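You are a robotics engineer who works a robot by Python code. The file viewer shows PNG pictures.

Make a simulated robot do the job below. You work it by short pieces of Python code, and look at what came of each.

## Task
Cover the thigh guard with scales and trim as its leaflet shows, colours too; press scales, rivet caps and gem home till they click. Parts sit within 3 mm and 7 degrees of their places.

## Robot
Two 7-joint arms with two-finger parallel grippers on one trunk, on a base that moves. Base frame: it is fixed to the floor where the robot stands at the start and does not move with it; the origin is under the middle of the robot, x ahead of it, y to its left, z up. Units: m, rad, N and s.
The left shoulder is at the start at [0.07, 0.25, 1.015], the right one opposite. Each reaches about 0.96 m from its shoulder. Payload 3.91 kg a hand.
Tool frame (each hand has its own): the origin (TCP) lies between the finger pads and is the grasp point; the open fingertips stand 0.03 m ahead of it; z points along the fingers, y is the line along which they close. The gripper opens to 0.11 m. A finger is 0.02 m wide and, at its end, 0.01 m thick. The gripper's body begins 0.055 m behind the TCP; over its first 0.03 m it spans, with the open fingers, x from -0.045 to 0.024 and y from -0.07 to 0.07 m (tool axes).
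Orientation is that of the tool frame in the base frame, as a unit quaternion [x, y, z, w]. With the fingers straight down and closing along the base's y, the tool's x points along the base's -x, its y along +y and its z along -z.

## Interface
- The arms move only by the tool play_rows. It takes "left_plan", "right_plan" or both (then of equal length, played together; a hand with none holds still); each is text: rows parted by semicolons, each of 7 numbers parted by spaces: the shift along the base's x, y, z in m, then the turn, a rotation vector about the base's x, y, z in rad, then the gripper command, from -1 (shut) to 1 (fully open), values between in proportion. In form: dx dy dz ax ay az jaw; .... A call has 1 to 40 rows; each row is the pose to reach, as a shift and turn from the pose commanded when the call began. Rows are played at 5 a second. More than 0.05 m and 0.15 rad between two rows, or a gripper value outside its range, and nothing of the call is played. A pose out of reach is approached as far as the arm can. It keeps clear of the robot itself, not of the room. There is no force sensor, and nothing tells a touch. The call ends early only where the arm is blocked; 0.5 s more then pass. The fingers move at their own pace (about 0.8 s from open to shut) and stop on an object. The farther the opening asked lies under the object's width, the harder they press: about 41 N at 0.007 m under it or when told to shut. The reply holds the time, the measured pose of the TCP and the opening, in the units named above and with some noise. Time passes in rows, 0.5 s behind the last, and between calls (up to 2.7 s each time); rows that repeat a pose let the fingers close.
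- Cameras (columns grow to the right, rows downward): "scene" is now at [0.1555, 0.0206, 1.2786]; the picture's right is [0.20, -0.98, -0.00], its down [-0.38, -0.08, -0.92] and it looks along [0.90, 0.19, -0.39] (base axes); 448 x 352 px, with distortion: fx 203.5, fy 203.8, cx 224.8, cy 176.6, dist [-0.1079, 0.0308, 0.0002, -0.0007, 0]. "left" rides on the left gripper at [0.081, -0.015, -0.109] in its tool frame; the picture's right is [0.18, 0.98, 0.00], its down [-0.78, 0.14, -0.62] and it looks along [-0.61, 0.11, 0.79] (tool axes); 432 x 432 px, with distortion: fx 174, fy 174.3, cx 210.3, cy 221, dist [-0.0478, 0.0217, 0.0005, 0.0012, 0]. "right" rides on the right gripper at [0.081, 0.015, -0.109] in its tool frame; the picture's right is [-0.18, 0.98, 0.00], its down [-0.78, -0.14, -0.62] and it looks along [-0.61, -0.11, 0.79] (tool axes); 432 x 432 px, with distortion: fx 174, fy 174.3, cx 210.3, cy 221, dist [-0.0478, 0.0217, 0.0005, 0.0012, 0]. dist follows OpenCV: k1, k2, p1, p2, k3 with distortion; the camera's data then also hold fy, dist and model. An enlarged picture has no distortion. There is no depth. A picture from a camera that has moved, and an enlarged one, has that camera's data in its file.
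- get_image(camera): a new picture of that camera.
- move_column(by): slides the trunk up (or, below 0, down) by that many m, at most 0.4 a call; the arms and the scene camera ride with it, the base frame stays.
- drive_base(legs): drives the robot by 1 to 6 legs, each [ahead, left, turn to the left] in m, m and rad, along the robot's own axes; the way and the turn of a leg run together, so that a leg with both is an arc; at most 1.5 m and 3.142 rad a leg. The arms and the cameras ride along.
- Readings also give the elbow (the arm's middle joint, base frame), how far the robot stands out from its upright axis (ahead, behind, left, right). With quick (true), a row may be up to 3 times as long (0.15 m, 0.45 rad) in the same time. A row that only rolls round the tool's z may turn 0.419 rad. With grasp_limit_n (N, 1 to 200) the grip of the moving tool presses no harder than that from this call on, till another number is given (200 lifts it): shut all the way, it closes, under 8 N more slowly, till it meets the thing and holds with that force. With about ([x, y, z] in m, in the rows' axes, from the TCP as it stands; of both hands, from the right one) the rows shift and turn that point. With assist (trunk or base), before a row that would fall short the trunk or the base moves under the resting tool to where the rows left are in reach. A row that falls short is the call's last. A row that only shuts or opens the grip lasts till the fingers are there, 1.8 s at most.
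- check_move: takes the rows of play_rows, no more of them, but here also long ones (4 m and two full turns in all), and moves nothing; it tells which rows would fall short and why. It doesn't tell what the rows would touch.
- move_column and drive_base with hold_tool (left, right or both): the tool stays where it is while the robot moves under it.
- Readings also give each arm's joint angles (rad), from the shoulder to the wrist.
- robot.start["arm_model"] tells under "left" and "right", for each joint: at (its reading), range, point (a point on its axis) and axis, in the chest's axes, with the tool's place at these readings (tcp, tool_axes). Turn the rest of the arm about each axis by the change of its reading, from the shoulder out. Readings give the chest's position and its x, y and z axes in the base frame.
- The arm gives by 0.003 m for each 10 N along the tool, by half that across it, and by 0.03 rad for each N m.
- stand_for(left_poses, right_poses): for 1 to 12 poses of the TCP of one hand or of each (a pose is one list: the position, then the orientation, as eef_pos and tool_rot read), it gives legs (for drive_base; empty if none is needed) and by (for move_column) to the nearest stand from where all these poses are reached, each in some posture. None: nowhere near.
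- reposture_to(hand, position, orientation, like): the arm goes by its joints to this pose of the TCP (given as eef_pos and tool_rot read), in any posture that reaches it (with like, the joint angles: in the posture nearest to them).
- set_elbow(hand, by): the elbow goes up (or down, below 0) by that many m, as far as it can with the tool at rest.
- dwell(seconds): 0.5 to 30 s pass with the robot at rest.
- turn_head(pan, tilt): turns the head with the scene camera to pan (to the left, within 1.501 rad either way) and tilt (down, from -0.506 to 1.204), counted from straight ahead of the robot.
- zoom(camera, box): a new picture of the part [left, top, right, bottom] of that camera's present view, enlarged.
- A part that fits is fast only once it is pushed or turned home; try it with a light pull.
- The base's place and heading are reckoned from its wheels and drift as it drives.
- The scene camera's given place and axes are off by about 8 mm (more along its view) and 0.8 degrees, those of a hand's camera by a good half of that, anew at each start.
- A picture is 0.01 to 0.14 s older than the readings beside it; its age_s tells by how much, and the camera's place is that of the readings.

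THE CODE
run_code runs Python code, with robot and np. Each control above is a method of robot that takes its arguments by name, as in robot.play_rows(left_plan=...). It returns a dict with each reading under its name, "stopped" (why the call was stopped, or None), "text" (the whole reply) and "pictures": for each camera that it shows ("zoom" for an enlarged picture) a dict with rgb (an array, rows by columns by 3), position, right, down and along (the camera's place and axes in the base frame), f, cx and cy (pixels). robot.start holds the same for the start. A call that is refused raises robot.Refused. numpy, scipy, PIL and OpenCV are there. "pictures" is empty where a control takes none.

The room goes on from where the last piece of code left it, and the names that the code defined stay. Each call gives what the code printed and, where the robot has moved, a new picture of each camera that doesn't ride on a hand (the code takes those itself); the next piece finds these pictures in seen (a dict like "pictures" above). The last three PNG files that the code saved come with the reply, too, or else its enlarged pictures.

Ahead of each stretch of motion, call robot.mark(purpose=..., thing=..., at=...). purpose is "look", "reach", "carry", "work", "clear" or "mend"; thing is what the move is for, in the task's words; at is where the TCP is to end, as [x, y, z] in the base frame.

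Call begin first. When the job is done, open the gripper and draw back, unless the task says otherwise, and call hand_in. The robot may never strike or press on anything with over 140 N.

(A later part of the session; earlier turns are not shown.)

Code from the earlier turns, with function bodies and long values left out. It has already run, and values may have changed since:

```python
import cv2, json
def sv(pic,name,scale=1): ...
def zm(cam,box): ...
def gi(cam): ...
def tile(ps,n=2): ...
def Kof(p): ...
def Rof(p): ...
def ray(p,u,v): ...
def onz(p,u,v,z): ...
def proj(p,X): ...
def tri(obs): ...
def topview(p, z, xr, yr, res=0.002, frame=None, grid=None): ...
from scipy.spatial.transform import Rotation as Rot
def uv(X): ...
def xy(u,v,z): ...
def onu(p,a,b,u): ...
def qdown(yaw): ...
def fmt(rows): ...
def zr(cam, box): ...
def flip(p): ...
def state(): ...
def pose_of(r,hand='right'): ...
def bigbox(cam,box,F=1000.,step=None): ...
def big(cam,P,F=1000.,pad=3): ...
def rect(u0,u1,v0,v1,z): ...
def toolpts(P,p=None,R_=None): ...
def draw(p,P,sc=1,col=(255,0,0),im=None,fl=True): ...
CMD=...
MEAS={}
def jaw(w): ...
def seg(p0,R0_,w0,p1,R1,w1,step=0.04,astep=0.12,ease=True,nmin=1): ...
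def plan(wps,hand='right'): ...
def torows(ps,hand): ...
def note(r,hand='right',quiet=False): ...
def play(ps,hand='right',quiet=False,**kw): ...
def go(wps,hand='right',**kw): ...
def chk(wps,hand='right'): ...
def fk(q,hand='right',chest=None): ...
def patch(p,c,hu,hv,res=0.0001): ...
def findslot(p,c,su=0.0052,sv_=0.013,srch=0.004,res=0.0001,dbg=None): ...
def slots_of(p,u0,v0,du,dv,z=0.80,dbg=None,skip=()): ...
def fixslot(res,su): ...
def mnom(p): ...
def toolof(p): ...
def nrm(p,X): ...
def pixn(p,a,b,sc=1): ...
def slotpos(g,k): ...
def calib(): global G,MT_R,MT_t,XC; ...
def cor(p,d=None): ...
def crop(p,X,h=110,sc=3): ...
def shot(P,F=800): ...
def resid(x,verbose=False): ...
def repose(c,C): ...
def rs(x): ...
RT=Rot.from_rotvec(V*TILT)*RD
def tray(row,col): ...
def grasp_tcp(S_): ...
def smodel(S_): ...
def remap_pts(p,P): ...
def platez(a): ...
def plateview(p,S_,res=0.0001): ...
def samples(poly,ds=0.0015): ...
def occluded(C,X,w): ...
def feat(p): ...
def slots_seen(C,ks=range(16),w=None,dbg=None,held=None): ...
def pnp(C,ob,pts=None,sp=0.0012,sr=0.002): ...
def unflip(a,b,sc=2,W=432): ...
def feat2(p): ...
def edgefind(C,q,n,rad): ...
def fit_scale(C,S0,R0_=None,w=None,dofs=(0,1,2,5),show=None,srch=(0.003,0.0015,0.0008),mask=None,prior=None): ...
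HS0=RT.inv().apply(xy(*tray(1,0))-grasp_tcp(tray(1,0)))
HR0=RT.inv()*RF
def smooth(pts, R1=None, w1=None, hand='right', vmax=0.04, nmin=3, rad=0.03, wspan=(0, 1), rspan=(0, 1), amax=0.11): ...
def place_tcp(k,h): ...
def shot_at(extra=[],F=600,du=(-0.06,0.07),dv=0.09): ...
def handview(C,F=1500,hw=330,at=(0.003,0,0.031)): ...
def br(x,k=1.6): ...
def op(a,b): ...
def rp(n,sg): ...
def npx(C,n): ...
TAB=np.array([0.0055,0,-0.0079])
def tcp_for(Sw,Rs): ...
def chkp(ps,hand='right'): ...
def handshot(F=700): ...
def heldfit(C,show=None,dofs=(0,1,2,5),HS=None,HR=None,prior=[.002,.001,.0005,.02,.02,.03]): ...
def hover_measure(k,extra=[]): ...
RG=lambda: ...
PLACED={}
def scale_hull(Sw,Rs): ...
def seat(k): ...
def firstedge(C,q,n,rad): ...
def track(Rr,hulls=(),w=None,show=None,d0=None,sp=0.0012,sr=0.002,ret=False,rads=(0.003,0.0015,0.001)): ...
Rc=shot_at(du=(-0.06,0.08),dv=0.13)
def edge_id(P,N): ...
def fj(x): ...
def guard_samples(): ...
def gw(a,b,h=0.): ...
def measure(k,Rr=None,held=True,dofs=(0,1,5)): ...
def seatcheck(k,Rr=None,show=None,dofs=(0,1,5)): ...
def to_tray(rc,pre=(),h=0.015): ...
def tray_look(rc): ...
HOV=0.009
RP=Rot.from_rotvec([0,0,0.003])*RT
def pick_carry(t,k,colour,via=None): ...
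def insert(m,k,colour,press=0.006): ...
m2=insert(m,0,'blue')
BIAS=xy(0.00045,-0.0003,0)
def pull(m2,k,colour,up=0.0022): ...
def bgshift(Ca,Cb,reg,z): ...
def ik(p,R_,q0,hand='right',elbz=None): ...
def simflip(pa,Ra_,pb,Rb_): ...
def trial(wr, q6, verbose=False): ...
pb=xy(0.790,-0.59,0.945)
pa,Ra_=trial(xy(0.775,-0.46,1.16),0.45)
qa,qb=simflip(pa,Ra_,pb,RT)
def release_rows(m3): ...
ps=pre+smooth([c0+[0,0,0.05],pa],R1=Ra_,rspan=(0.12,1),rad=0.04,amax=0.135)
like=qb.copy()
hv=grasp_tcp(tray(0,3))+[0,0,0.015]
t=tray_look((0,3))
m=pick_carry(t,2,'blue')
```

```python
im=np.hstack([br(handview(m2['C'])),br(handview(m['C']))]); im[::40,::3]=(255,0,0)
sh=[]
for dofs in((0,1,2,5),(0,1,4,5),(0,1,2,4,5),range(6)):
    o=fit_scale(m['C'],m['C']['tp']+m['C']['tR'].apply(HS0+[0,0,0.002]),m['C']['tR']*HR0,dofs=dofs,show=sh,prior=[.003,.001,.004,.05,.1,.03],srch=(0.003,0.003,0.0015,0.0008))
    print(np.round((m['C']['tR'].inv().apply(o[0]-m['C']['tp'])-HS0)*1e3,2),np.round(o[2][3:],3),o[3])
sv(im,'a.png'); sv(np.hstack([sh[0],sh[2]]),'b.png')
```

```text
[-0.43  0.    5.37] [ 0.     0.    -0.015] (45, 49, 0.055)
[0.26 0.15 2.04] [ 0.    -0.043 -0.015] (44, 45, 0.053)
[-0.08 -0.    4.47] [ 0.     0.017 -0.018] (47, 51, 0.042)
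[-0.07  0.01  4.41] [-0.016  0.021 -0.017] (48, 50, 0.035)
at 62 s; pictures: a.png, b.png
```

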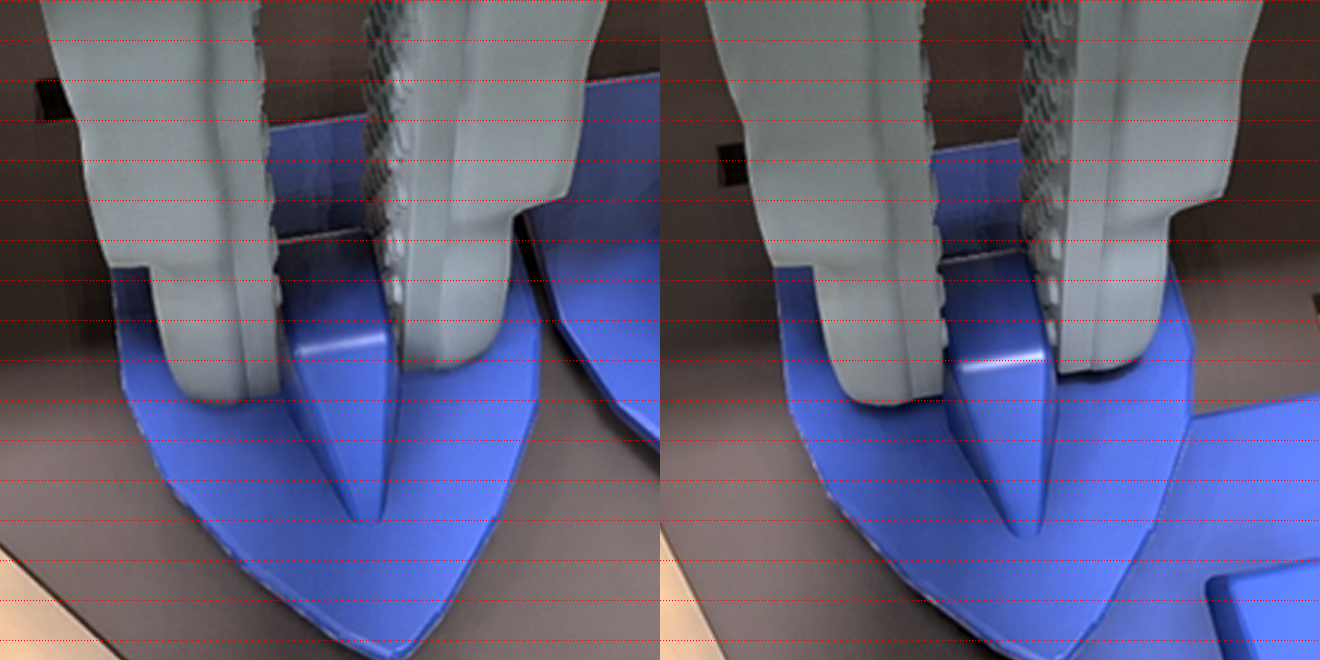

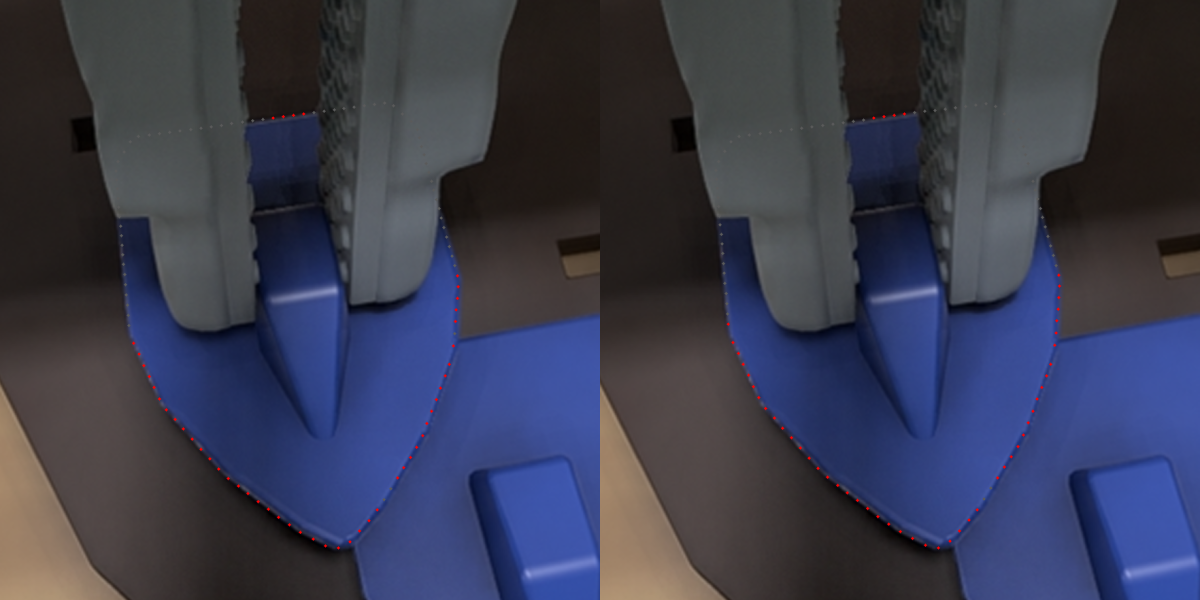

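```python
def heldfit(C,show=None,dofs=(0,1,2,5),HS=None,HR=None,prior=[.0012,.0006,.002,.02,.02,.03]):
    HS=HS0 if HS is None else HS; HR=HR0 if HR is None else HR; best=None
    for dz in(0,0.003,0.006):
        sh=[]; o=fit_scale(C,C['tp']+C['tR'].apply(HS+[0,0,dz]),C['tR']*HR,dofs=dofs,show=sh,prior=prior,srch=(0.003,0.002,0.001))
        sc=o[3][0]-10*o[3][2]-dz*300
        if best is None or sc>best[0]: best=(sc,o,sh)
    _,o,sh=best
    if show is not None: show+=sh
    hs=C['tR'].inv().apply(o[0]-C['tp']); hr=C['tR'].inv()*o[1]
    print('  held',np.round((hs-HS0)*1e3,2),np.round((hr*HR0.inv()).as_rotvec(),3),o[3]); return hs,hr,o[3]
def measure(k,Rr=None,held=True,dofs=(0,1,2,5)):
    Rr=shot_at(du=(-0.06,0.08),dv=0.12) if Rr is None else Rr; C=cor(Rr); sh=[]
    hs,hr,q=heldfit(C,sh,dofs=dofs)
    C,d,info=track(Rr,hulls=[scale_hull(C['tp']+C['tR'].apply(hs),C['tR']*hr)],show=sh,sp=0.002,sr=0.004,rads=(0.004,0.0025,0.0015,0.001))
    tab=C['tp']+C['tR'].apply(hs+hr.apply(TAB)); off=tab-slotpos(G,k); rot=uv((C['tR']*hr*RG().inv()).as_rotvec())
    hc=C['tp']-CMD['right']['p']
    print('  d',np.round(d*1e3,1),info,'\n  tab-slot mm',np.round(uv(off)*1e3,2),'rot',np.round(rot,3),'hand-cmd',np.round(uv(hc)*1e3,1))
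    return dict(C=C,off=off,rot=rot,sh=sh,hs=hs,hr=hr,q=q,info=info,R=Rr,hc=hc,d=d)
def show(m,name='a.png'):
    sv(np.hstack([m['sh'][0],cv2.resize(m['sh'][1],(int(600*m['sh'][1].shape[1]/m['sh'][1].shape[0]),600))]),name,0.85)
_=measure(0,m2['R']); _=measure(1,Rc)
m=measure(2,m['R'])
def insert(m,k,colour,press=0.0065):
    Rn=Rot.from_rotvec([0,0,np.clip(-0.6*(m['rot'][2]+0.003),-0.02,0.02)])*CMD['right']['R']; g=CMD['right']['p']-m['off']+BIAS; h=m['off'][2]
    robot.mark(purpose='work',thing=colour+' scale',at=list(g))
    zs=[max(h-0.002,min(h,0.0065)),0.0045,0.001,-0.0035,-press]
    r=play([(g+[0,0,z],Rn,0.) for z in zs])
    m2=measure(k); m2['g']=g; m2['defl']=m2['hc'][2]-m['hc'][2]; print('  press deflection mm',round(m2['defl']*1e3,1)); return m2
m2=insert(m,2,'blue'); show(m2)
```

```text
held [ 0.72 -0.11 -0.73] [-0.001  0.     0.01 ] (48, 50, 0.077)
  d [ 1.8  1.3 -0.1  0.4  2.5 -0. ] {'n': 115, 'inl': 103, 'med': 0.078, 'sd': array([0.1 , 0.17, 0.27])} 
  tab-slot mm [ 0.36 -0.2  -0.43] rot [ 0.002 -0.002 -0.003] hand-cmd [-31.2 -23.  -10.2]
  held [-0.33 -0.13 -0.78] [-0.002  0.     0.013] (48, 48, 0.058)
  d [ 0.6  0.4  0.3 -0.1 -0.3  0.6] {'n': 118, 'inl': 112, 'med': 0.077, 'sd': array([0.16, 0.16, 0.18])} 
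  tab-slot mm [0.95 0.47 8.84] rot [-0.005 -0.001 -0.011] hand-cmd [-31.7 -68.1  -0.9]
  held [-0.38 -0.    5.33] [-0.002  0.     0.013] (48, 52, 0.072)
  d [ 2.8  1.2  0.3 -2.5  2.7 -5.4] {'n': 199, 'inl': 172, 'med': 0.111, 'sd': array([0.14, 0.13, 0.17])} 
  tab-slot mm [3.48 0.9  5.19] rot [-0.002  0.005 -0.011] hand-cmd [4.  1.  1.5]
t 63.0 stop None uvz [ 0.8095 -0.2279  0.8653] err mm [1.5 0.6 8.2] rot [-0.006 -0.002 -0.002] w 0.0103 elb [ 0.66 -0.55  1.14] q [ 1.487  0.89  -1.775  2.009  1.525 -1.412  1.114]
  held [-0.22 -0.05  4.86] [-0.001  0.     0.008] (49, 53, 0.101)
  d [ 2.2  2.2  0.7 -1.3  1.2 -6. ] {'n': 184, 'inl': 167, 'med': 0.089, 'sd': array([0.13, 0.12, 0.19])} 
  tab-slot mm [ 0.57 -0.09 -0.94] rot [-0.003 -0.001 -0.008] hand-cmd [4.  1.3 6.6]
  press deflection mm 5.1
at 63 s; pictures: scene, a.png
```

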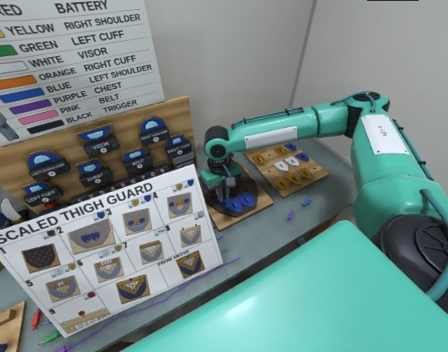

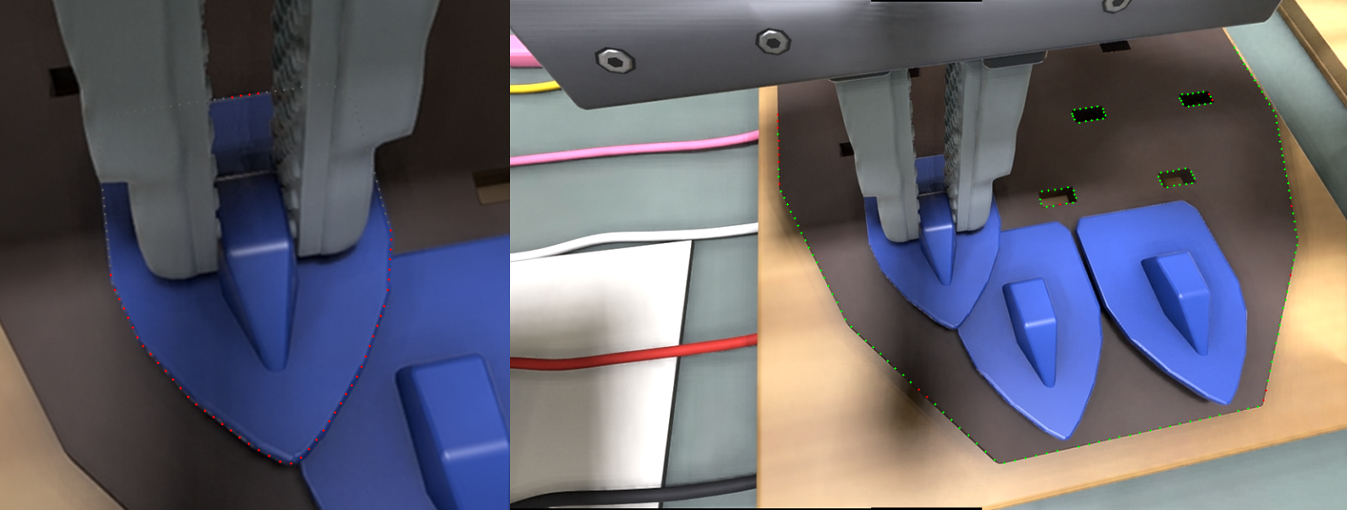

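```python
def pull(m2,k,colour,up=0.004):
    Rn=CMD['right']['R']; c=CMD['right']['p']; g=c+[0,0,m2['defl']]   # aim at which the press is just off
    robot.mark(purpose='work',thing=colour+' scale',at=list(g+[0,0,up]))
    r=play([(g+[0,0,z],Rn,0.) for z in(0,up)],grasp_limit_n=2,quiet=True)
    m3=measure(k); m3['g']=g
    rose=0.5*(toolof(m3['R'])[0][2]-toolof(m2['R'])[0][2]+MEAS['right']['p'][2]-m2['R']['m']['p'][2])
    hrel=m3['C']['tp'][2]-m2['C']['tp'][2]; rel=m3['off'][2]-m2['off'][2]
    print('  PULL: hand rose %.1f mm (over the guard %.2f), scale rose from the guard %.2f mm, w %.4f'%(rose*1e3,hrel*1e3,rel*1e3,MEAS['right']['w'])); m3.update(rel=rel,rose=rose,hrel=hrel)
    m3['ok']=bool(abs(hrel)<0.0004 or (hrel>0.001 and rel<0.35*hrel)); return m3
def updateG(m,gain=0.6):
    global G
    tp0,tR0=toolof(m['R']); C=m['C']; dy=(tR0*C['tR'].inv()).as_rotvec()[2]*gain*0.7
    piv=C['tp']; sh_=(tp0-C['tp'])*gain
    o_=piv+sh_+Rot.from_rotvec([0,0,dy]).apply(xy(*G[:3])-piv); G=G.copy(); G[:2]=uv(o_)[:2]; G[3]+=dy
    print('  G',np.round(G[:4]*1e3,1))
def leave_to(m3,k,colour,rc,colour2):
    PLACED[k]=colour
    robot.mark(purpose='clear',thing=colour+' scale',at=list(m3['g']+[0,0,0.03]))
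    play(release_rows(m3),quiet=True) if False else None
    CMD_=CMD['right']; off=0.5*(toolof(m3['R'])[0]+MEAS['right']['p'])-CMD_['p']; off[2]=off[2]+0.002
    CMD_['p']=CMD_['p']+off; m3['g']=m3['g']+off
    robot.mark(purpose='reach',thing=colour2+' scale',at=list(grasp_tcp(tray(*rc))))
    r=play(to_tray(rc,pre=release_rows(m3)))
    return tray_look(rc)
m3=pull(m2,2,'blue'); print(m3['ok'])
if m3['ok']:
    updateG(m2); t=leave_to(m3,2,'blue',(0,0),'gold'); sv(t['sh'][0],'a.png',0.7)
```

```text
held [-0.15 -0.01  4.53] [-0.001 -0.     0.01 ] (48, 53, 0.085)
  d [ 2.4  1.8 -0.1 -0.6  2.7 -7.6] {'n': 183, 'inl': 170, 'med': 0.111, 'sd': array([0.13, 0.12, 0.19])} 
  tab-slot mm [ 0.45 -0.07 -0.64] rot [-0.001  0.003 -0.01 ] hand-cmd [ 4.1  1.3 -2.5]
  PULL: hand rose 0.4 mm (over the guard -0.04), scale rose from the guard 0.30 mm, w 0.0103
True
  G [ 775.8 -274.2  821.4   -0.5]
t 66.6 stop None uvz [ 0.778  -0.4584  0.8646] err mm [ 0.9 -0.8  0.1] rot [ 0.005  0.003 -0.003] w 0.0221 elb [ 0.49 -0.64  1.15] q [ 1.473  1.384 -1.765  1.948  1.522 -1.422  0.567]
  tray (0, 0) [-0.9   1.18  0.    0.    0.   -8.11] (49, 61, 0.116) to go [ -0.6   0.6 -14.8]
at 67 s; pictures: scene, a.png
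```

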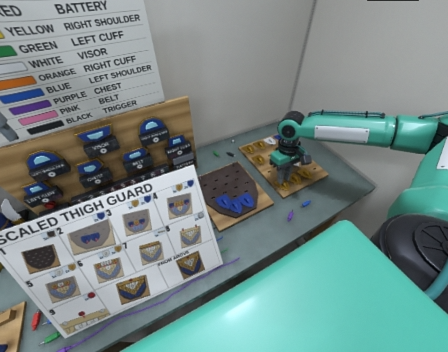

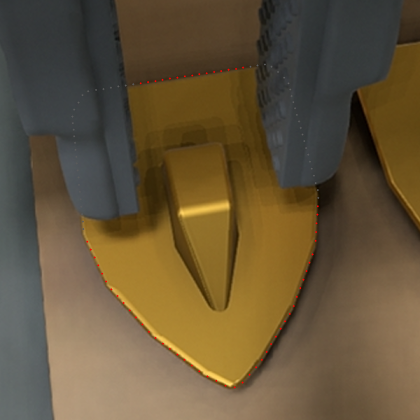

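```python
GRIP=8
def pick_carry(t,k,colour,via=None):
    g=CMD['right']['p']+t['d']-[0,0,0.001]
    robot.mark(purpose='reach',thing=colour+' scale',at=list(g))
    ps=smooth([g],nmin=3)+[(g,CMD['right']['R'],0.0)]
    r=play(ps,grasp_limit_n=GRIP,quiet=True); print('  grip',MEAS['right']['w'],r['stopped'],r['time'])
    if r['stopped'] or not 0.009<MEAS['right']['w']<0.0125: raise RuntimeError('grip')
    Rg=handshot(); hs,hr,q=heldfit(cor(Rg))
    CMD['right']['p']=0.5*(MEAS['right']['p']+toolof(Rg)[0])-[0,0,0.001]; g=CMD['right']['p']
    h=place_tcp(k,HOV); top=0.898
    robot.mark(purpose='carry',thing=colour+' scale',at=list(place_tcp(k,0)))
    r=play(smooth([[g[0],g[1],top]]+([] if via is None else via)+[[h[0],h[1],top],h],R1=RP,rad=0.02,nmin=6))
    if r['stopped'] or not 0.009<MEAS['right']['w']<0.0125: raise RuntimeError('lost')
    m=measure(k); m['Rg']=Rg; return m
m=pick_carry(t,3,'gold'); show(m)
```

```text
grip 0.0113 None 69.0
  held [-0.15 -0.38  0.05] [ 0.001 -0.    -0.004] (46, 51, 0.064)
t 72.3 stop None uvz [ 0.8093 -0.274   0.8698] err mm [-0.1  0.2  1. ] rot [ 0.003  0.003 -0.006] w 0.0114 elb [ 0.63 -0.57  1.15] q [ 1.525  0.998 -1.799  2.018  1.55  -1.412  1.016]
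  held [-0.37 -0.18  0.17] [-0.     0.     0.004] (49, 51, 0.077)
  d [ 3.3 -0.5 -0.2  1.7  1.5 -5.4] {'n': 162, 'inl': 148, 'med': 0.104, 'sd': array([0.15, 0.15, 0.08])} 
  tab-slot mm [0.88 0.18 9.05] rot [ 0.004  0.004 -0.012] hand-cmd [0.7 0.2 0.3]
at 72 s; pictures: scene, a.png
```

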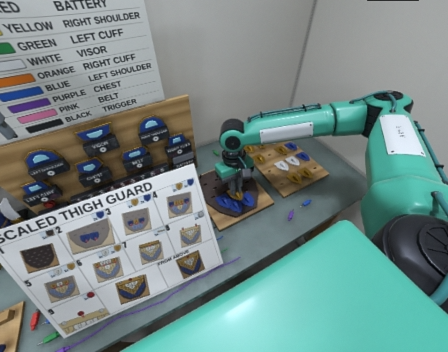

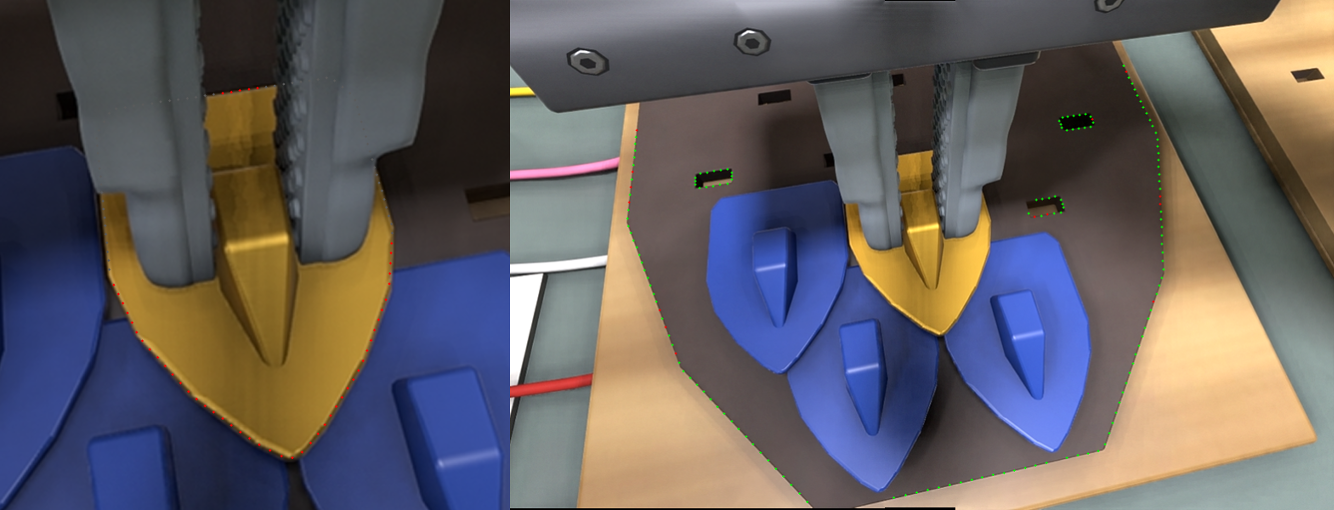

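```python
def finish(m,k,colour):
    if max(abs(uv(m['off'])[:2]))>0.006 or m['info'] is None or m['info']['inl']<0.7*m['info']['n'] or m['q'][0]<35: raise RuntimeError('check the hover')
    m2=insert(m,k,colour); o=uv(m2['off']-BIAS)
    if not(abs(o[0])<0.001 and abs(o[1])<0.001 and o[2]<0.0009 and m2['defl']>0.004): 
        show(m2); globals()['m2']=m2; raise RuntimeError('check the press')
    m3=pull(m2,k,colour,up=0.0046); globals()['m2']=m2; globals()['m3']=m3
    if not m3['ok']: show(m3); raise RuntimeError('check the pull')
    updateG(m2); return m3
m3=finish(m,3,'gold'); show(m3)
t=leave_to(m3,3,'gold',(1,3),'blue'); sv(t['sh'][0],'b.png',0.6)
```

```text
t 73.5 stop None uvz [ 0.8083 -0.2748  0.8583] err mm [-0.7 -0.2  5. ] rot [ 0.001 -0.001  0.001] w 0.0114 elb [ 0.63 -0.57  1.14] q [ 1.504  0.993 -1.805  2.007  1.529 -1.396  1.004]
  held [-0.49 -0.14  0.28] [ 0.    -0.    -0.001] (47, 50, 0.057)
  d [ 0.9 -0.5  0.3  3.3  3.1 -5.7] {'n': 162, 'inl': 150, 'med': 0.089, 'sd': array([0.12, 0.12, 0.07])} 
  tab-slot mm [ 0.93 -0.18 -1.42] rot [0.004 0.002 0.002] hand-cmd [1.  0.3 5.5]
  press deflection mm 5.2
  held [-0.69 -0.21  1.04] [ 0.001 -0.    -0.006] (46, 50, 0.073)
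  d [  0.5   1.8  -1.6   6.8  -3.4 -11.1] {'n': 161, 'inl': 149, 'med': 0.101, 'sd': array([0.12, 0.12, 0.07])} 
  tab-slot mm [ 1.2  -0.32 -1.84] rot [ 0.004 -0.003  0.002] hand-cmd [ 1.   0.2 -4. ]
  PULL: hand rose 2.6 mm (over the guard 0.37), scale rose from the guard -0.42 mm, w 0.0116
  G [ 775.4 -273.8  821.4    1.9]
t 78.8 stop None uvz [ 0.8515 -0.6324  0.8641] err mm [-0.7 -0.3 -0.4] rot [ 0.    -0.002  0.002] w 0.0226 elb [ 0.51 -0.63  1.15] q [ 1.487  1.323 -1.756  1.379  1.607 -1.436  0.052]
  tray (1, 3) [-0.3   0.67  0.    0.    0.   -0.29] (61, 61, 0.065) to go [  0.8   1.4 -14.4]
at 79 s; pictures: scene, a.png, b.png
```

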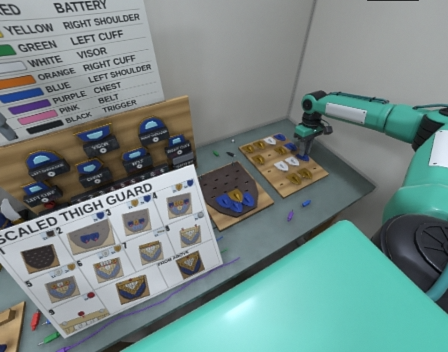

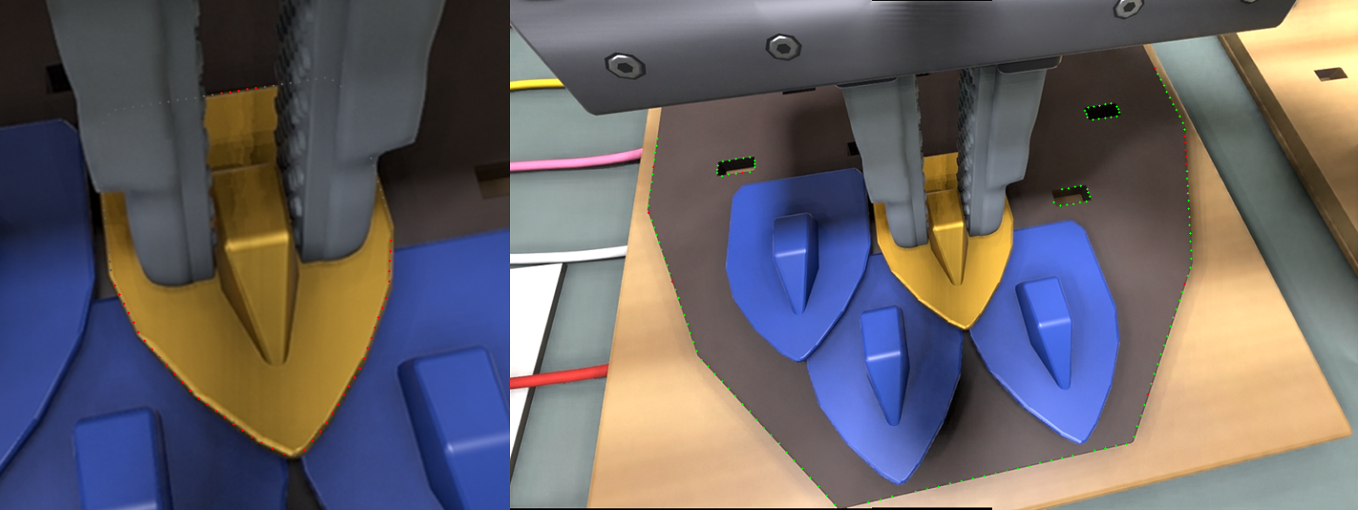

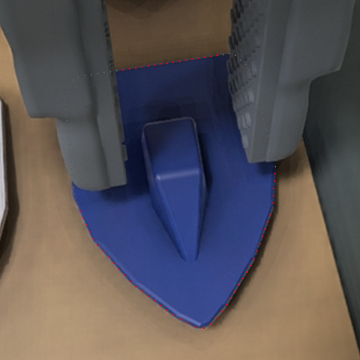

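```python
def finish(m,k,colour):
    if max(abs(uv(m['off'])[:2]))>0.006 or m['info'] is None or m['info']['inl']<0.7*m['info']['n'] or m['q'][0]<35: show(m); raise RuntimeError('check the hover')
    m2=insert(m,k,colour); o=uv(m2['off']-BIAS); globals()['m2']=m2
    if not(abs(o[0])<0.0012 and abs(o[1])<0.001 and o[2]<0.0009 and m2['defl']>0.004): show(m2); raise RuntimeError('check the press')
    m3=pull(m2,k,colour,up=0.004); globals()['m3']=m3
    if not(m3['rel']<0.0007 and (m3['hrel']<0.0006 or m3['rel']<0.3*m3['hrel'])): show(m3); raise RuntimeError('check the pull')
    updateG(m2); return m3
def cycle(k,colour,rc2,colour2,name='a.png'):
    global t,m,m3
    if t['o'][3][0]<38 or max(abs(uv(t['d'])[:2]))>0.005: sv(t['sh'][0],name); raise RuntimeError('check the tray look')
    print('--- slot',k,colour)
    m=pick_carry(t,k,colour); m3=finish(m,k,colour); show(m3,name)
    if rc2 is not None: t=leave_to(m3,k,colour,rc2,colour2)
cycle(4,'blue',(2,3),'blue')
```

```text
--- slot 4 blue
  grip 0.0113 None 80.8
  held [ 0.42 -0.26 -0.11] [-0.     0.     0.002] (51, 51, 0.037)
t 85.0 stop None uvz [ 0.8085 -0.3201  0.8693] err mm [-0.6 -0.4  0.5] rot [-0.002 -0.    -0.003] w 0.0112 elb [ 0.6  -0.59  1.15] q [ 1.515  1.093 -1.784  2.002  1.541 -1.424  0.904]
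  held [ 0.18 -0.15 -0.13] [ 0.002 -0.    -0.014] (46, 49, 0.076)
  d [-0.4  1.6  1.2  0.3  1.2 -9.3] {'n': 112, 'inl': 108, 'med': 0.063, 'sd': array([0.2 , 0.15, 0.22])} 
  tab-slot mm [ 0.59  2.8  10.42] rot [0.001 0.001 0.003] hand-cmd [0.8 2.8 1.3]
t 86.2 stop None uvz [ 0.8093 -0.3225  0.8584] err mm [0.4 0.4 6.5] rot [-0.002 -0.     0.   ] w 0.0113 elb [ 0.6  -0.59  1.14] q [ 1.491  1.089 -1.789  1.986  1.524 -1.407  0.895]
  held [ 0.12 -0.23 -0.05] [ 0.001 -0.    -0.006] (51, 51, 0.059)
  d [ 1.2  1.7 -0.4 -0.   0.1 -9.7] {'n': 90, 'inl': 88, 'med': 0.059, 'sd': array([0.19, 0.14, 0.23])} 
  tab-slot mm [ 0.68 -0.2  -0.81] rot [ 0.    -0.001 -0.006] hand-cmd [0.9 3.1 7. ]
  press deflection mm 5.8
  held [ 0.17 -0.23 -0.11] [ 0.    -0.    -0.004] (50, 51, 0.055)
  d [ 1.2  3.7 -1.7 10.9  3.  -7.6] {'n': 99, 'inl': 92, 'med': 0.08, 'sd': array([0.19, 0.13, 0.24])} 
  tab-slot mm [ 0.62 -0.01 -0.45] rot [ 0.01  -0.    -0.007] hand-cmd [ 0.9  2.9 -2.4]
  PULL: hand rose 2.4 mm (over the guard 0.30), scale rose from the guard 0.36 mm, w 0.0114
  G [ 774.2 -274.7  821.4    6. ]
t 91.0 stop None uvz [ 0.9299 -0.6322  0.8629] err mm [ 1.8  0.2 -1.6] rot [ 0.001 -0.001  0.004] w 0.0224 elb [ 0.59 -0.6   1.14] q [ 1.518  1.11  -1.796  1.082  1.674 -1.456 -0.04 ]
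  tray (2, 3) [-0.1  -0.43  0.    0.    0.   -2.96] (62, 62, 0.087) to go [ -1.3   1.2 -13.6]
at 91 s; pictures: scene, a.png
```

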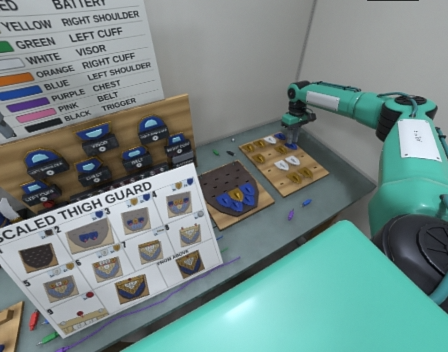

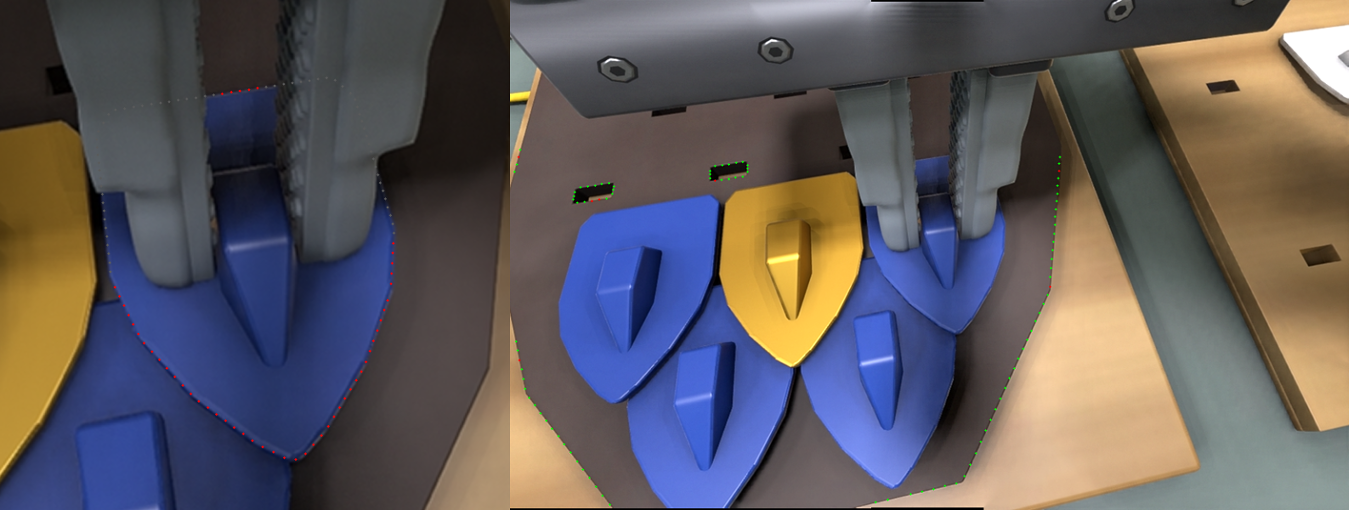

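```python
UP=0.0032
def RPf(): return Rot.from_rotvec([0,0,G[3]+0.005])*RT
def place_tcp(k,h): return slotpos(G,k)-RG().apply(TAB)+[0,0,h]-RPf().apply(HS0)
def finish(m,k,colour):
    if max(abs(uv(m['off'])[:2]))>0.006 or m['info'] is None or m['info']['inl']<0.7*m['info']['n'] or m['q'][0]<35 or max(m['info']['sd'])>0.45: show(m); raise RuntimeError('check the hover')
    m2=insert(m,k,colour); o=uv(m2['off']-BIAS); globals()['m2']=m2
    if not(abs(o[0])<0.0012 and abs(o[1])<0.001 and o[2]<0.0009 and m2['defl']>0.004): show(m2); raise RuntimeError('check the press')
    m3=pull(m2,k,colour,up=UP); globals()['m3']=m3
    if not(m3['rel']<0.0007 and (m3['hrel']<0.0006 or m3['rel']<0.3*m3['hrel'])): show(m3); raise RuntimeError('check the pull')
    updateG(m2,0.8); return m3
def cycle(k,colour,rc2,colour2,name='a.png'):
    global t,m,m3,RP
    if t['o'][3][0]<38 or max(abs(uv(t['d'])[:2]))>0.005: sv(t['sh'][0],name); raise RuntimeError('check the tray look')
    print('--- slot',k,colour); RP=RPf()
    m=pick_carry(t,k,colour); m3=finish(m,k,colour); show(m3,name)
    if rc2 is not None: t=leave_to(m3,k,colour,rc2,colour2)
cycle(5,'blue',(0,1),'gold')
```

```text
--- slot 5 blue
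  grip 0.0109 None 93.4
  held [ 1.35 -0.19 -0.55] [ 0.     0.    -0.003] (51, 51, 0.04)
t 97.9 stop None uvz [ 0.8401 -0.203   0.8707] err mm [0.7 2.3 1.9] rot [-0.004 -0.002 -0.005] w 0.0109 elb [ 0.69 -0.52  1.14] q [ 1.518  0.798 -1.778  1.916  1.569 -1.414  1.105]
  held [ 1.08  0.05 -0.46] [-0.002  0.     0.016] (48, 52, 0.047)
  d [ 1.   0.5 -1.1 -0.7 -0.7 -5.8] {'n': 127, 'inl': 122, 'med': 0.06, 'sd': array([0.18, 0.12, 0.22])} 
  tab-slot mm [ 0.74  3.75 10.61] rot [-0.003 -0.003 -0.022] hand-cmd [1.7 3.9 1. ]
t 99.0 stop None uvz [ 0.8398 -0.2069  0.8598] err mm [0.7 2.4 8.1] rot [-0.002 -0.     0.002] w 0.0109 elb [ 0.69 -0.52  1.14] q [ 1.496  0.801 -1.784  1.906  1.55  -1.4    1.079]
  held [ 1.07  0.05 -0.36] [-0.001 -0.     0.007] (47, 51, 0.086)
  d [ 0.2  2.4 -0.5 -2.   0.1 -5.9] {'n': 122, 'inl': 119, 'med': 0.066, 'sd': array([0.17, 0.11, 0.21])} 
  tab-slot mm [ 0.62  0.01 -1.15] rot [-0.002 -0.002  0.001] hand-cmd [1.8 4.1 6.5]
  press deflection mm 5.5
  held [ 1.03  0.04 -0.28] [-0.001  0.     0.008] (45, 52, 0.069)
  d [ 2.9  1.2 -0.7 -3.6 -0.8 -9.9] {'n': 121, 'inl': 117, 'med': 0.072, 'sd': array([0.17, 0.11, 0.21])} 
  tab-slot mm [ 0.56 -0.08 -1.27] rot [-0.004 -0.001 -0.003] hand-cmd [ 1.8  4.1 -2.2]
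  PULL: hand rose 0.2 mm (over the guard -0.04), scale rose from the guard -0.12 mm, w 0.0109
  G [ 773.7 -276.8  821.4    9.3]
t 104.0 stop None uvz [ 0.7787 -0.5161  0.8654] err mm [ 1.9 -0.5  0.9] rot [-0.002  0.002 -0.002] w 0.0217 elb [ 0.47 -0.64  1.16] q [ 1.513  1.445 -1.794  1.857  1.538 -1.429  0.414]
  tray (0, 1) [-0.35  0.41  0.    0.    0.   -6.48] (56, 61, 0.112) to go [ -0.8   0.1 -15.7]
at 104 s; pictures: scene, a.png
```

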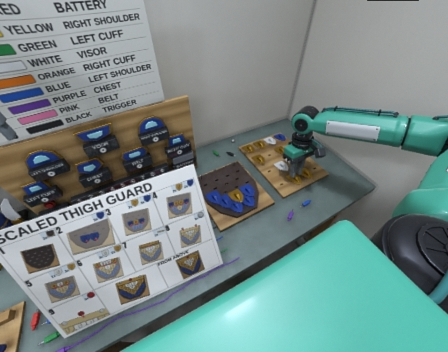

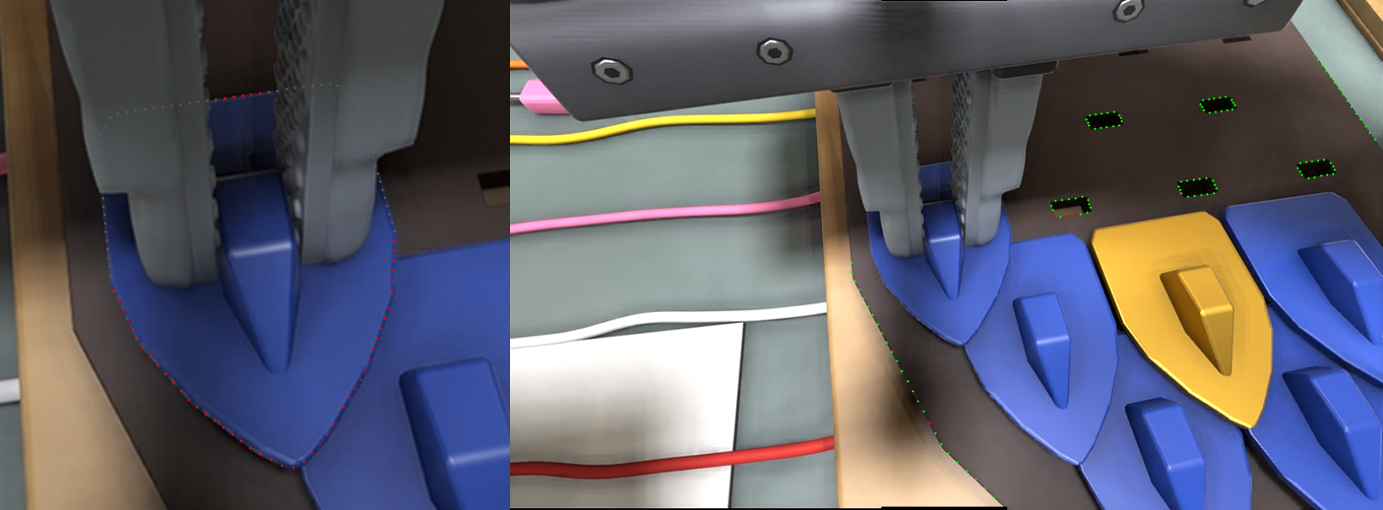

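```python
cycle(6,'gold',(0,2),'gold','a.png')
cycle(7,'gold',(3,3),'blue','b.png')
```

```text
--- slot 6 gold
  grip 0.011 None 106.4
  held [ 1.2  -0.36  0.36] [ 0.    -0.    -0.001] (49, 53, 0.097)
t 110.3 stop None uvz [ 0.8381 -0.254   0.8704] err mm [-1.  -0.9  1.6] rot [-0.004  0.004  0.004] w 0.0111 elb [ 0.66 -0.55  1.14] q [ 1.524  0.911 -1.785  1.929  1.569 -1.419  0.995]
  held [ 1.07 -0.2   0.24] [-0.002  0.     0.012] (50, 52, 0.135)
  d [ 1.7 -0.6 -1.   0.7 -2.9 -5. ] {'n': 142, 'inl': 128, 'med': 0.113, 'sd': array([0.2 , 0.17, 0.13])} 
  tab-slot mm [-1.66 -1.15  9.59] rot [-0.001  0.001 -0.013] hand-cmd [-0.5 -0.9  0.7]
t 111.6 stop None uvz [ 0.8397 -0.2526  0.8593] err mm [-1.5 -0.4  6.6] rot [-0.    -0.    -0.002] w 0.0111 elb [ 0.66 -0.55  1.14] q [ 1.501  0.901 -1.789  1.909  1.552 -1.403  0.988]
  held [ 1.09 -0.13  0.14] [ 0.  0. -0.] (46, 52, 0.078)
  d [ 0.7  0.  -1.2  2.1 -2.8 -5.1] {'n': 142, 'inl': 129, 'med': 0.125, 'sd': array([0.2 , 0.13, 0.12])} 
  tab-slot mm [ 0.49 -0.09 -1.24] rot [ 0.001 -0.004  0.   ] hand-cmd [-0.7 -0.9  5.8]
  press deflection mm 5.2
  held [ 1.18 -0.16 -0.02] [-0.  0.  0.] (47, 52, 0.076)
  d [ 1.3  0.7 -0.7  0.9 -2.9 -5.2] {'n': 141, 'inl': 128, 'med': 0.122, 'sd': array([0.18, 0.14, 0.12])} 
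  tab-slot mm [ 0.43 -0.08 -1.04] rot [-0.    -0.001 -0.001] hand-cmd [-0.6 -0.8 -2.5]
  PULL: hand rose -0.2 mm (over the guard 0.03), scale rose from the guard 0.20 mm, w 0.0113
  G [ 773.3 -276.8  821.4   12.2]
t 116.7 stop None uvz [ 0.7774 -0.576   0.8654] err mm [ 1.  -2.4  0.9] rot [ 0.    -0.     0.002] w 0.0225 elb [ 0.45 -0.65  1.16] q [ 1.466  1.487 -1.744  1.737  1.55  -1.429  0.25 ]
  tray (0, 2) [ 1.11  0.04  0.    0.    0.   -3.76] (55, 62, 0.071) to go [ -1.4   1.5 -15.7]
--- slot 7 gold
  grip 0.0109 None 118.8
  held [ 0.78 -0.32  0.15] [ 0.001 -0.    -0.004] (46, 52, 0.097)
t 122.4 stop None uvz [ 0.8404 -0.2993  0.8688] err mm [ 1.2 -0.3 -0. ] rot [-0.002  0.004  0.001] w 0.0109 elb [ 0.63 -0.57  1.15] q [ 1.529  0.997 -1.794  1.909  1.571 -1.422  0.888]
  held [ 0.54 -0.26  0.38] [ 0.    -0.    -0.001] (51, 52, 0.082)
  d [ 0.  -1.3  0.6 -0.3 -0.2 -3.6] {'n': 121, 'inl': 112, 'med': 0.098, 'sd': array([0.15, 0.17, 0.09])} 
  tab-slot mm [ 0.76 -0.4   8.56] rot [ 0.001  0.004 -0.001] hand-cmd [ 1.5 -0.2 -0.1]
t 123.9 stop None uvz [ 0.84   -0.2991  0.8593] err mm [ 1.2 -0.2  5.5] rot [-0.     0.002  0.   ] w 0.0109 elb [ 0.63 -0.57  1.15] q [ 1.51   0.991 -1.798  1.901  1.553 -1.405  0.888]
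  held [ 0.46 -0.2   0.34] [-0.     0.     0.002] (51, 52, 0.075)
  d [ 0.  -0.8 -1.5  0.6  1.2 -3.1] {'n': 116, 'inl': 114, 'med': 0.079, 'sd': array([0.13, 0.14, 0.08])} 
  tab-slot mm [ 0.82 -0.29 -1.25] rot [ 0.001 -0.    -0.002] hand-cmd [ 1.6 -0.2  5.1]
  press deflection mm 5.2
  held [ 0.57 -0.17  0.16] [-0.     0.     0.001] (48, 52, 0.057)
  d [ 1.3  1.7 -1.9 11.7  2.1 -3.4] {'n': 115, 'inl': 104, 'med': 0.093, 'sd': array([0.13, 0.15, 0.09])} 
  tab-slot mm [ 0.7   0.03 -0.94] rot [ 0.011  0.001 -0.003] hand-cmd [ 1.6 -0.4 -3.2]
  PULL: hand rose 0.4 mm (over the guard 0.12), scale rose from the guard 0.31 mm, w 0.0109
  G [ 773.4 -276.3  821.4   13.9]
t 129.0 stop None uvz [ 1.005  -0.632   0.8636] err mm [ 0.9  0.8 -0.9] rot [ 0.002 -0.003  0.004] w 0.022 elb [ 0.67 -0.54  1.13] q [ 1.461  0.85  -1.742  0.649  1.703 -1.489 -0.208]
  tray (3, 3) [-0.48  1.01  0.    0.    0.   -3.86] (60, 61, 0.081) to go [ -1.   -0.1 -14.8]
at 129 s; pictures: scene, a.png, b.png
```

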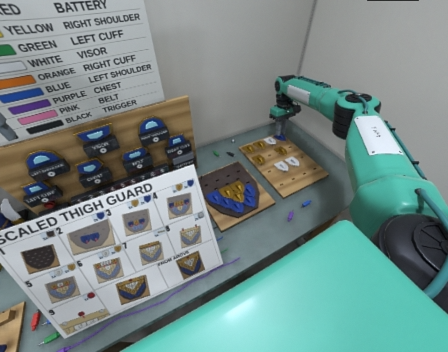

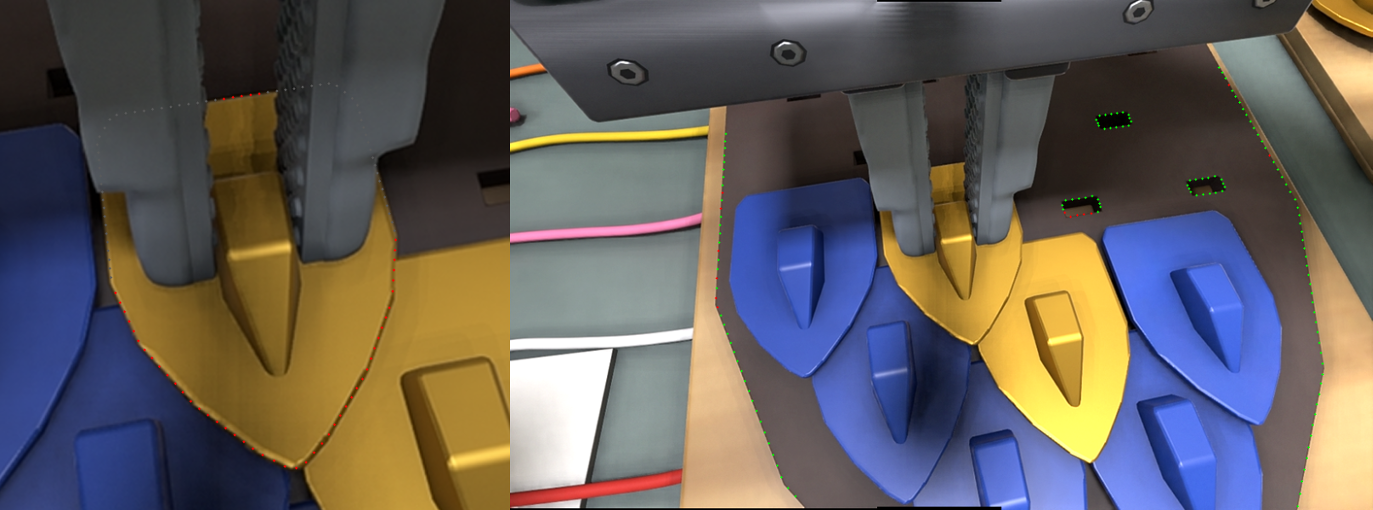

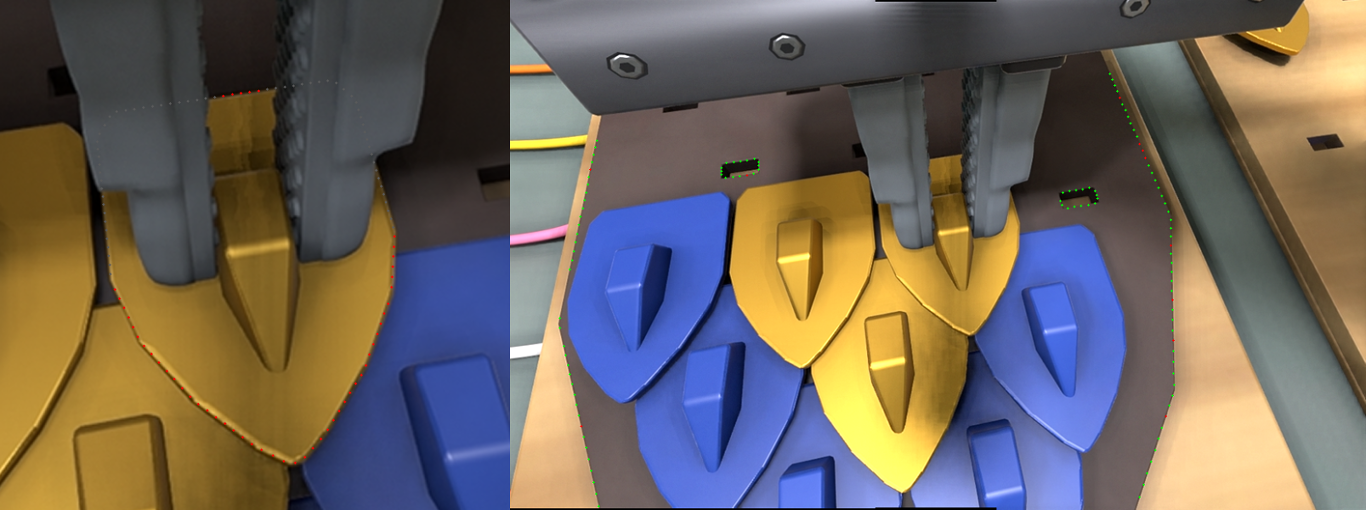

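```python
cycle(8,'blue',(2,0),'gold','a.png')
cycle(9,'gold',(1,1),'white','b.png'); sv(t['sh'][0],'c.png',0.6)
```

```text
--- slot 8 blue
  grip 0.0112 None 130.9
  held [-1.08 -0.25  0.93] [-0.001 -0.     0.004] (51, 51, 0.051)
t 134.6 stop None uvz [ 0.8418 -0.3446  0.8674] err mm [ 1.8 -0.2 -1.4] rot [ 0.     0.006 -0.003] w 0.0112 elb [ 0.6  -0.59  1.15] q [ 1.51   1.08  -1.777  1.88   1.562 -1.429  0.777]
  held [-1.35 -0.17  1.17] [ 0.002 -0.    -0.012] (45, 49, 0.068)
  d [ 0.7  2.8  1.   0.8 -0.1 -1.3] {'n': 60, 'inl': 57, 'med': 0.09, 'sd': array([0.34, 0.19, 0.31])} 
  tab-slot mm [3.29 1.56 7.28] rot [0.001 0.006 0.012] hand-cmd [ 2.4  1.6 -0.4]
t 135.8 stop None uvz [ 0.8385 -0.3467  0.8586] err mm [ 1.4 -0.5  3.5] rot [-0.003 -0.002 -0.002] w 0.0113 elb [ 0.6  -0.59  1.15] q [ 1.515  1.084 -1.81   1.885  1.548 -1.398  0.789]
  held [-1.18 -0.38 -0.24] [ 0.001 -0.    -0.009] (49, 49, 0.058)
  d [ 0.5  2.9 -0.   0.  -0.4 -3.2] {'n': 59, 'inl': 58, 'med': 0.073, 'sd': array([0.32, 0.16, 0.31])} 
  tab-slot mm [ 0.58 -0.15 -0.61] rot [-0.003 -0.003 -0.002] hand-cmd [2.1 2.1 4.1]
  press deflection mm 4.5
  held [-2.05 -0.34  2.14] [ 0.001 -0.    -0.009] (50, 50, 0.054)
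  d [ 1.2  2.2  1.5 -1.2 -0.5 -1.5] {'n': 60, 'inl': 56, 'med': 0.069, 'sd': array([0.32, 0.16, 0.32])} 
  tab-slot mm [ 0.53 -0.18 -0.61] rot [-0.003 -0.003 -0.002] hand-cmd [ 1.5  2.  -1.1]
  PULL: hand rose 2.3 mm (over the guard 2.47), scale rose from the guard -0.00 mm, w 0.0112
  G [ 772.2 -278.5  821.4   15.7]
t 138.9 stop None uvz [ 0.9298 -0.4598  0.8643] err mm [ 0.8 -1.4 -0.2] rot [ 0.001  0.001 -0.   ] w 0.0222 elb [ 0.62 -0.59  1.15] q [ 1.52   1.045 -1.777  1.459  1.628 -1.442  0.403]
  tray (2, 0) [-2.19  1.56  0.    0.    0.    2.14] (45, 61, 0.064) to go [ -1.5   1.7 -14.2]
--- slot 9 gold
  grip 0.011 None 141.8
  held [-1.25 -0.34  0.28] [ 0.001 -0.    -0.01 ] (49, 49, 0.048)
t 144.8 stop None uvz [ 0.8704 -0.229   0.8683] err mm [ 1.3  2.  -0.5] rot [ 0.     0.004 -0.003] w 0.011 elb [ 0.69 -0.53  1.14] q [ 1.534  0.812 -1.789  1.82   1.6   -1.414  0.981]
  held [-1.4  -0.15  0.37] [-0.001  0.     0.004] (43, 49, 0.126)
  d [ 0.4  0.9  0.7 -2.3 -0.6 -1.1] {'n': 132, 'inl': 120, 'med': 0.104, 'sd': array([0.18, 0.13, 0.16])} 
  tab-slot mm [3.24 2.14 7.7 ] rot [ 0.     0.003 -0.007] hand-cmd [ 2.   2.3 -0.7]
t 146.1 stop None uvz [ 0.8686 -0.2319  0.8586] err mm [2.3 1.4 4. ] rot [ 0.001 -0.002 -0.005] w 0.011 elb [ 0.69 -0.53  1.14] q [ 1.517  0.819 -1.792  1.822  1.581 -1.398  0.979]
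  held [-1.58 -0.09  0.69] [ 0.001  0.    -0.009] (46, 49, 0.071)
  d [ 0.3  1.6  0.2 -1.3  1.7 -0.3] {'n': 124, 'inl': 108, 'med': 0.098, 'sd': array([0.16, 0.12, 0.16])} 
  tab-slot mm [ 0.64  0.21 -1.64] rot [ 0.001 -0.001  0.007] hand-cmd [1.9 2.6 4.5]
  press deflection mm 5.2
  held [-1.48 -0.1   0.51] [ 0.002 -0.    -0.013] (44, 49, 0.069)
  d [ 1.1  2.3 -1.4 -5.7 -3.2 -3.3] {'n': 124, 'inl': 113, 'med': 0.112, 'sd': array([0.18, 0.12, 0.16])} 
  tab-slot mm [ 0.53  0.04 -1.34] rot [-0.003 -0.001  0.01 ] hand-cmd [ 1.9  2.6 -3.8]
  PULL: hand rose 2.0 mm (over the guard 0.10), scale rose from the guard 0.29 mm, w 0.0110
  G [ 771.6 -279.6  821.4   15.9]
t 150.2 stop None uvz [ 0.8549 -0.5184  0.8646] err mm [ 2.1 -2.4  0.1] rot [-0.001  0.002  0.002] w 0.0215 elb [ 0.54 -0.62  1.15] q [ 1.508  1.271 -1.775  1.627  1.581 -1.433  0.351]
  tray (1, 1) [-0.72  1.37  0.    0.    0.   -2.97] (62, 63, 0.066) to go [ -1.8   2.4 -15.1]
at 150 s; pictures: scene, a.png, b.png, c.png
```

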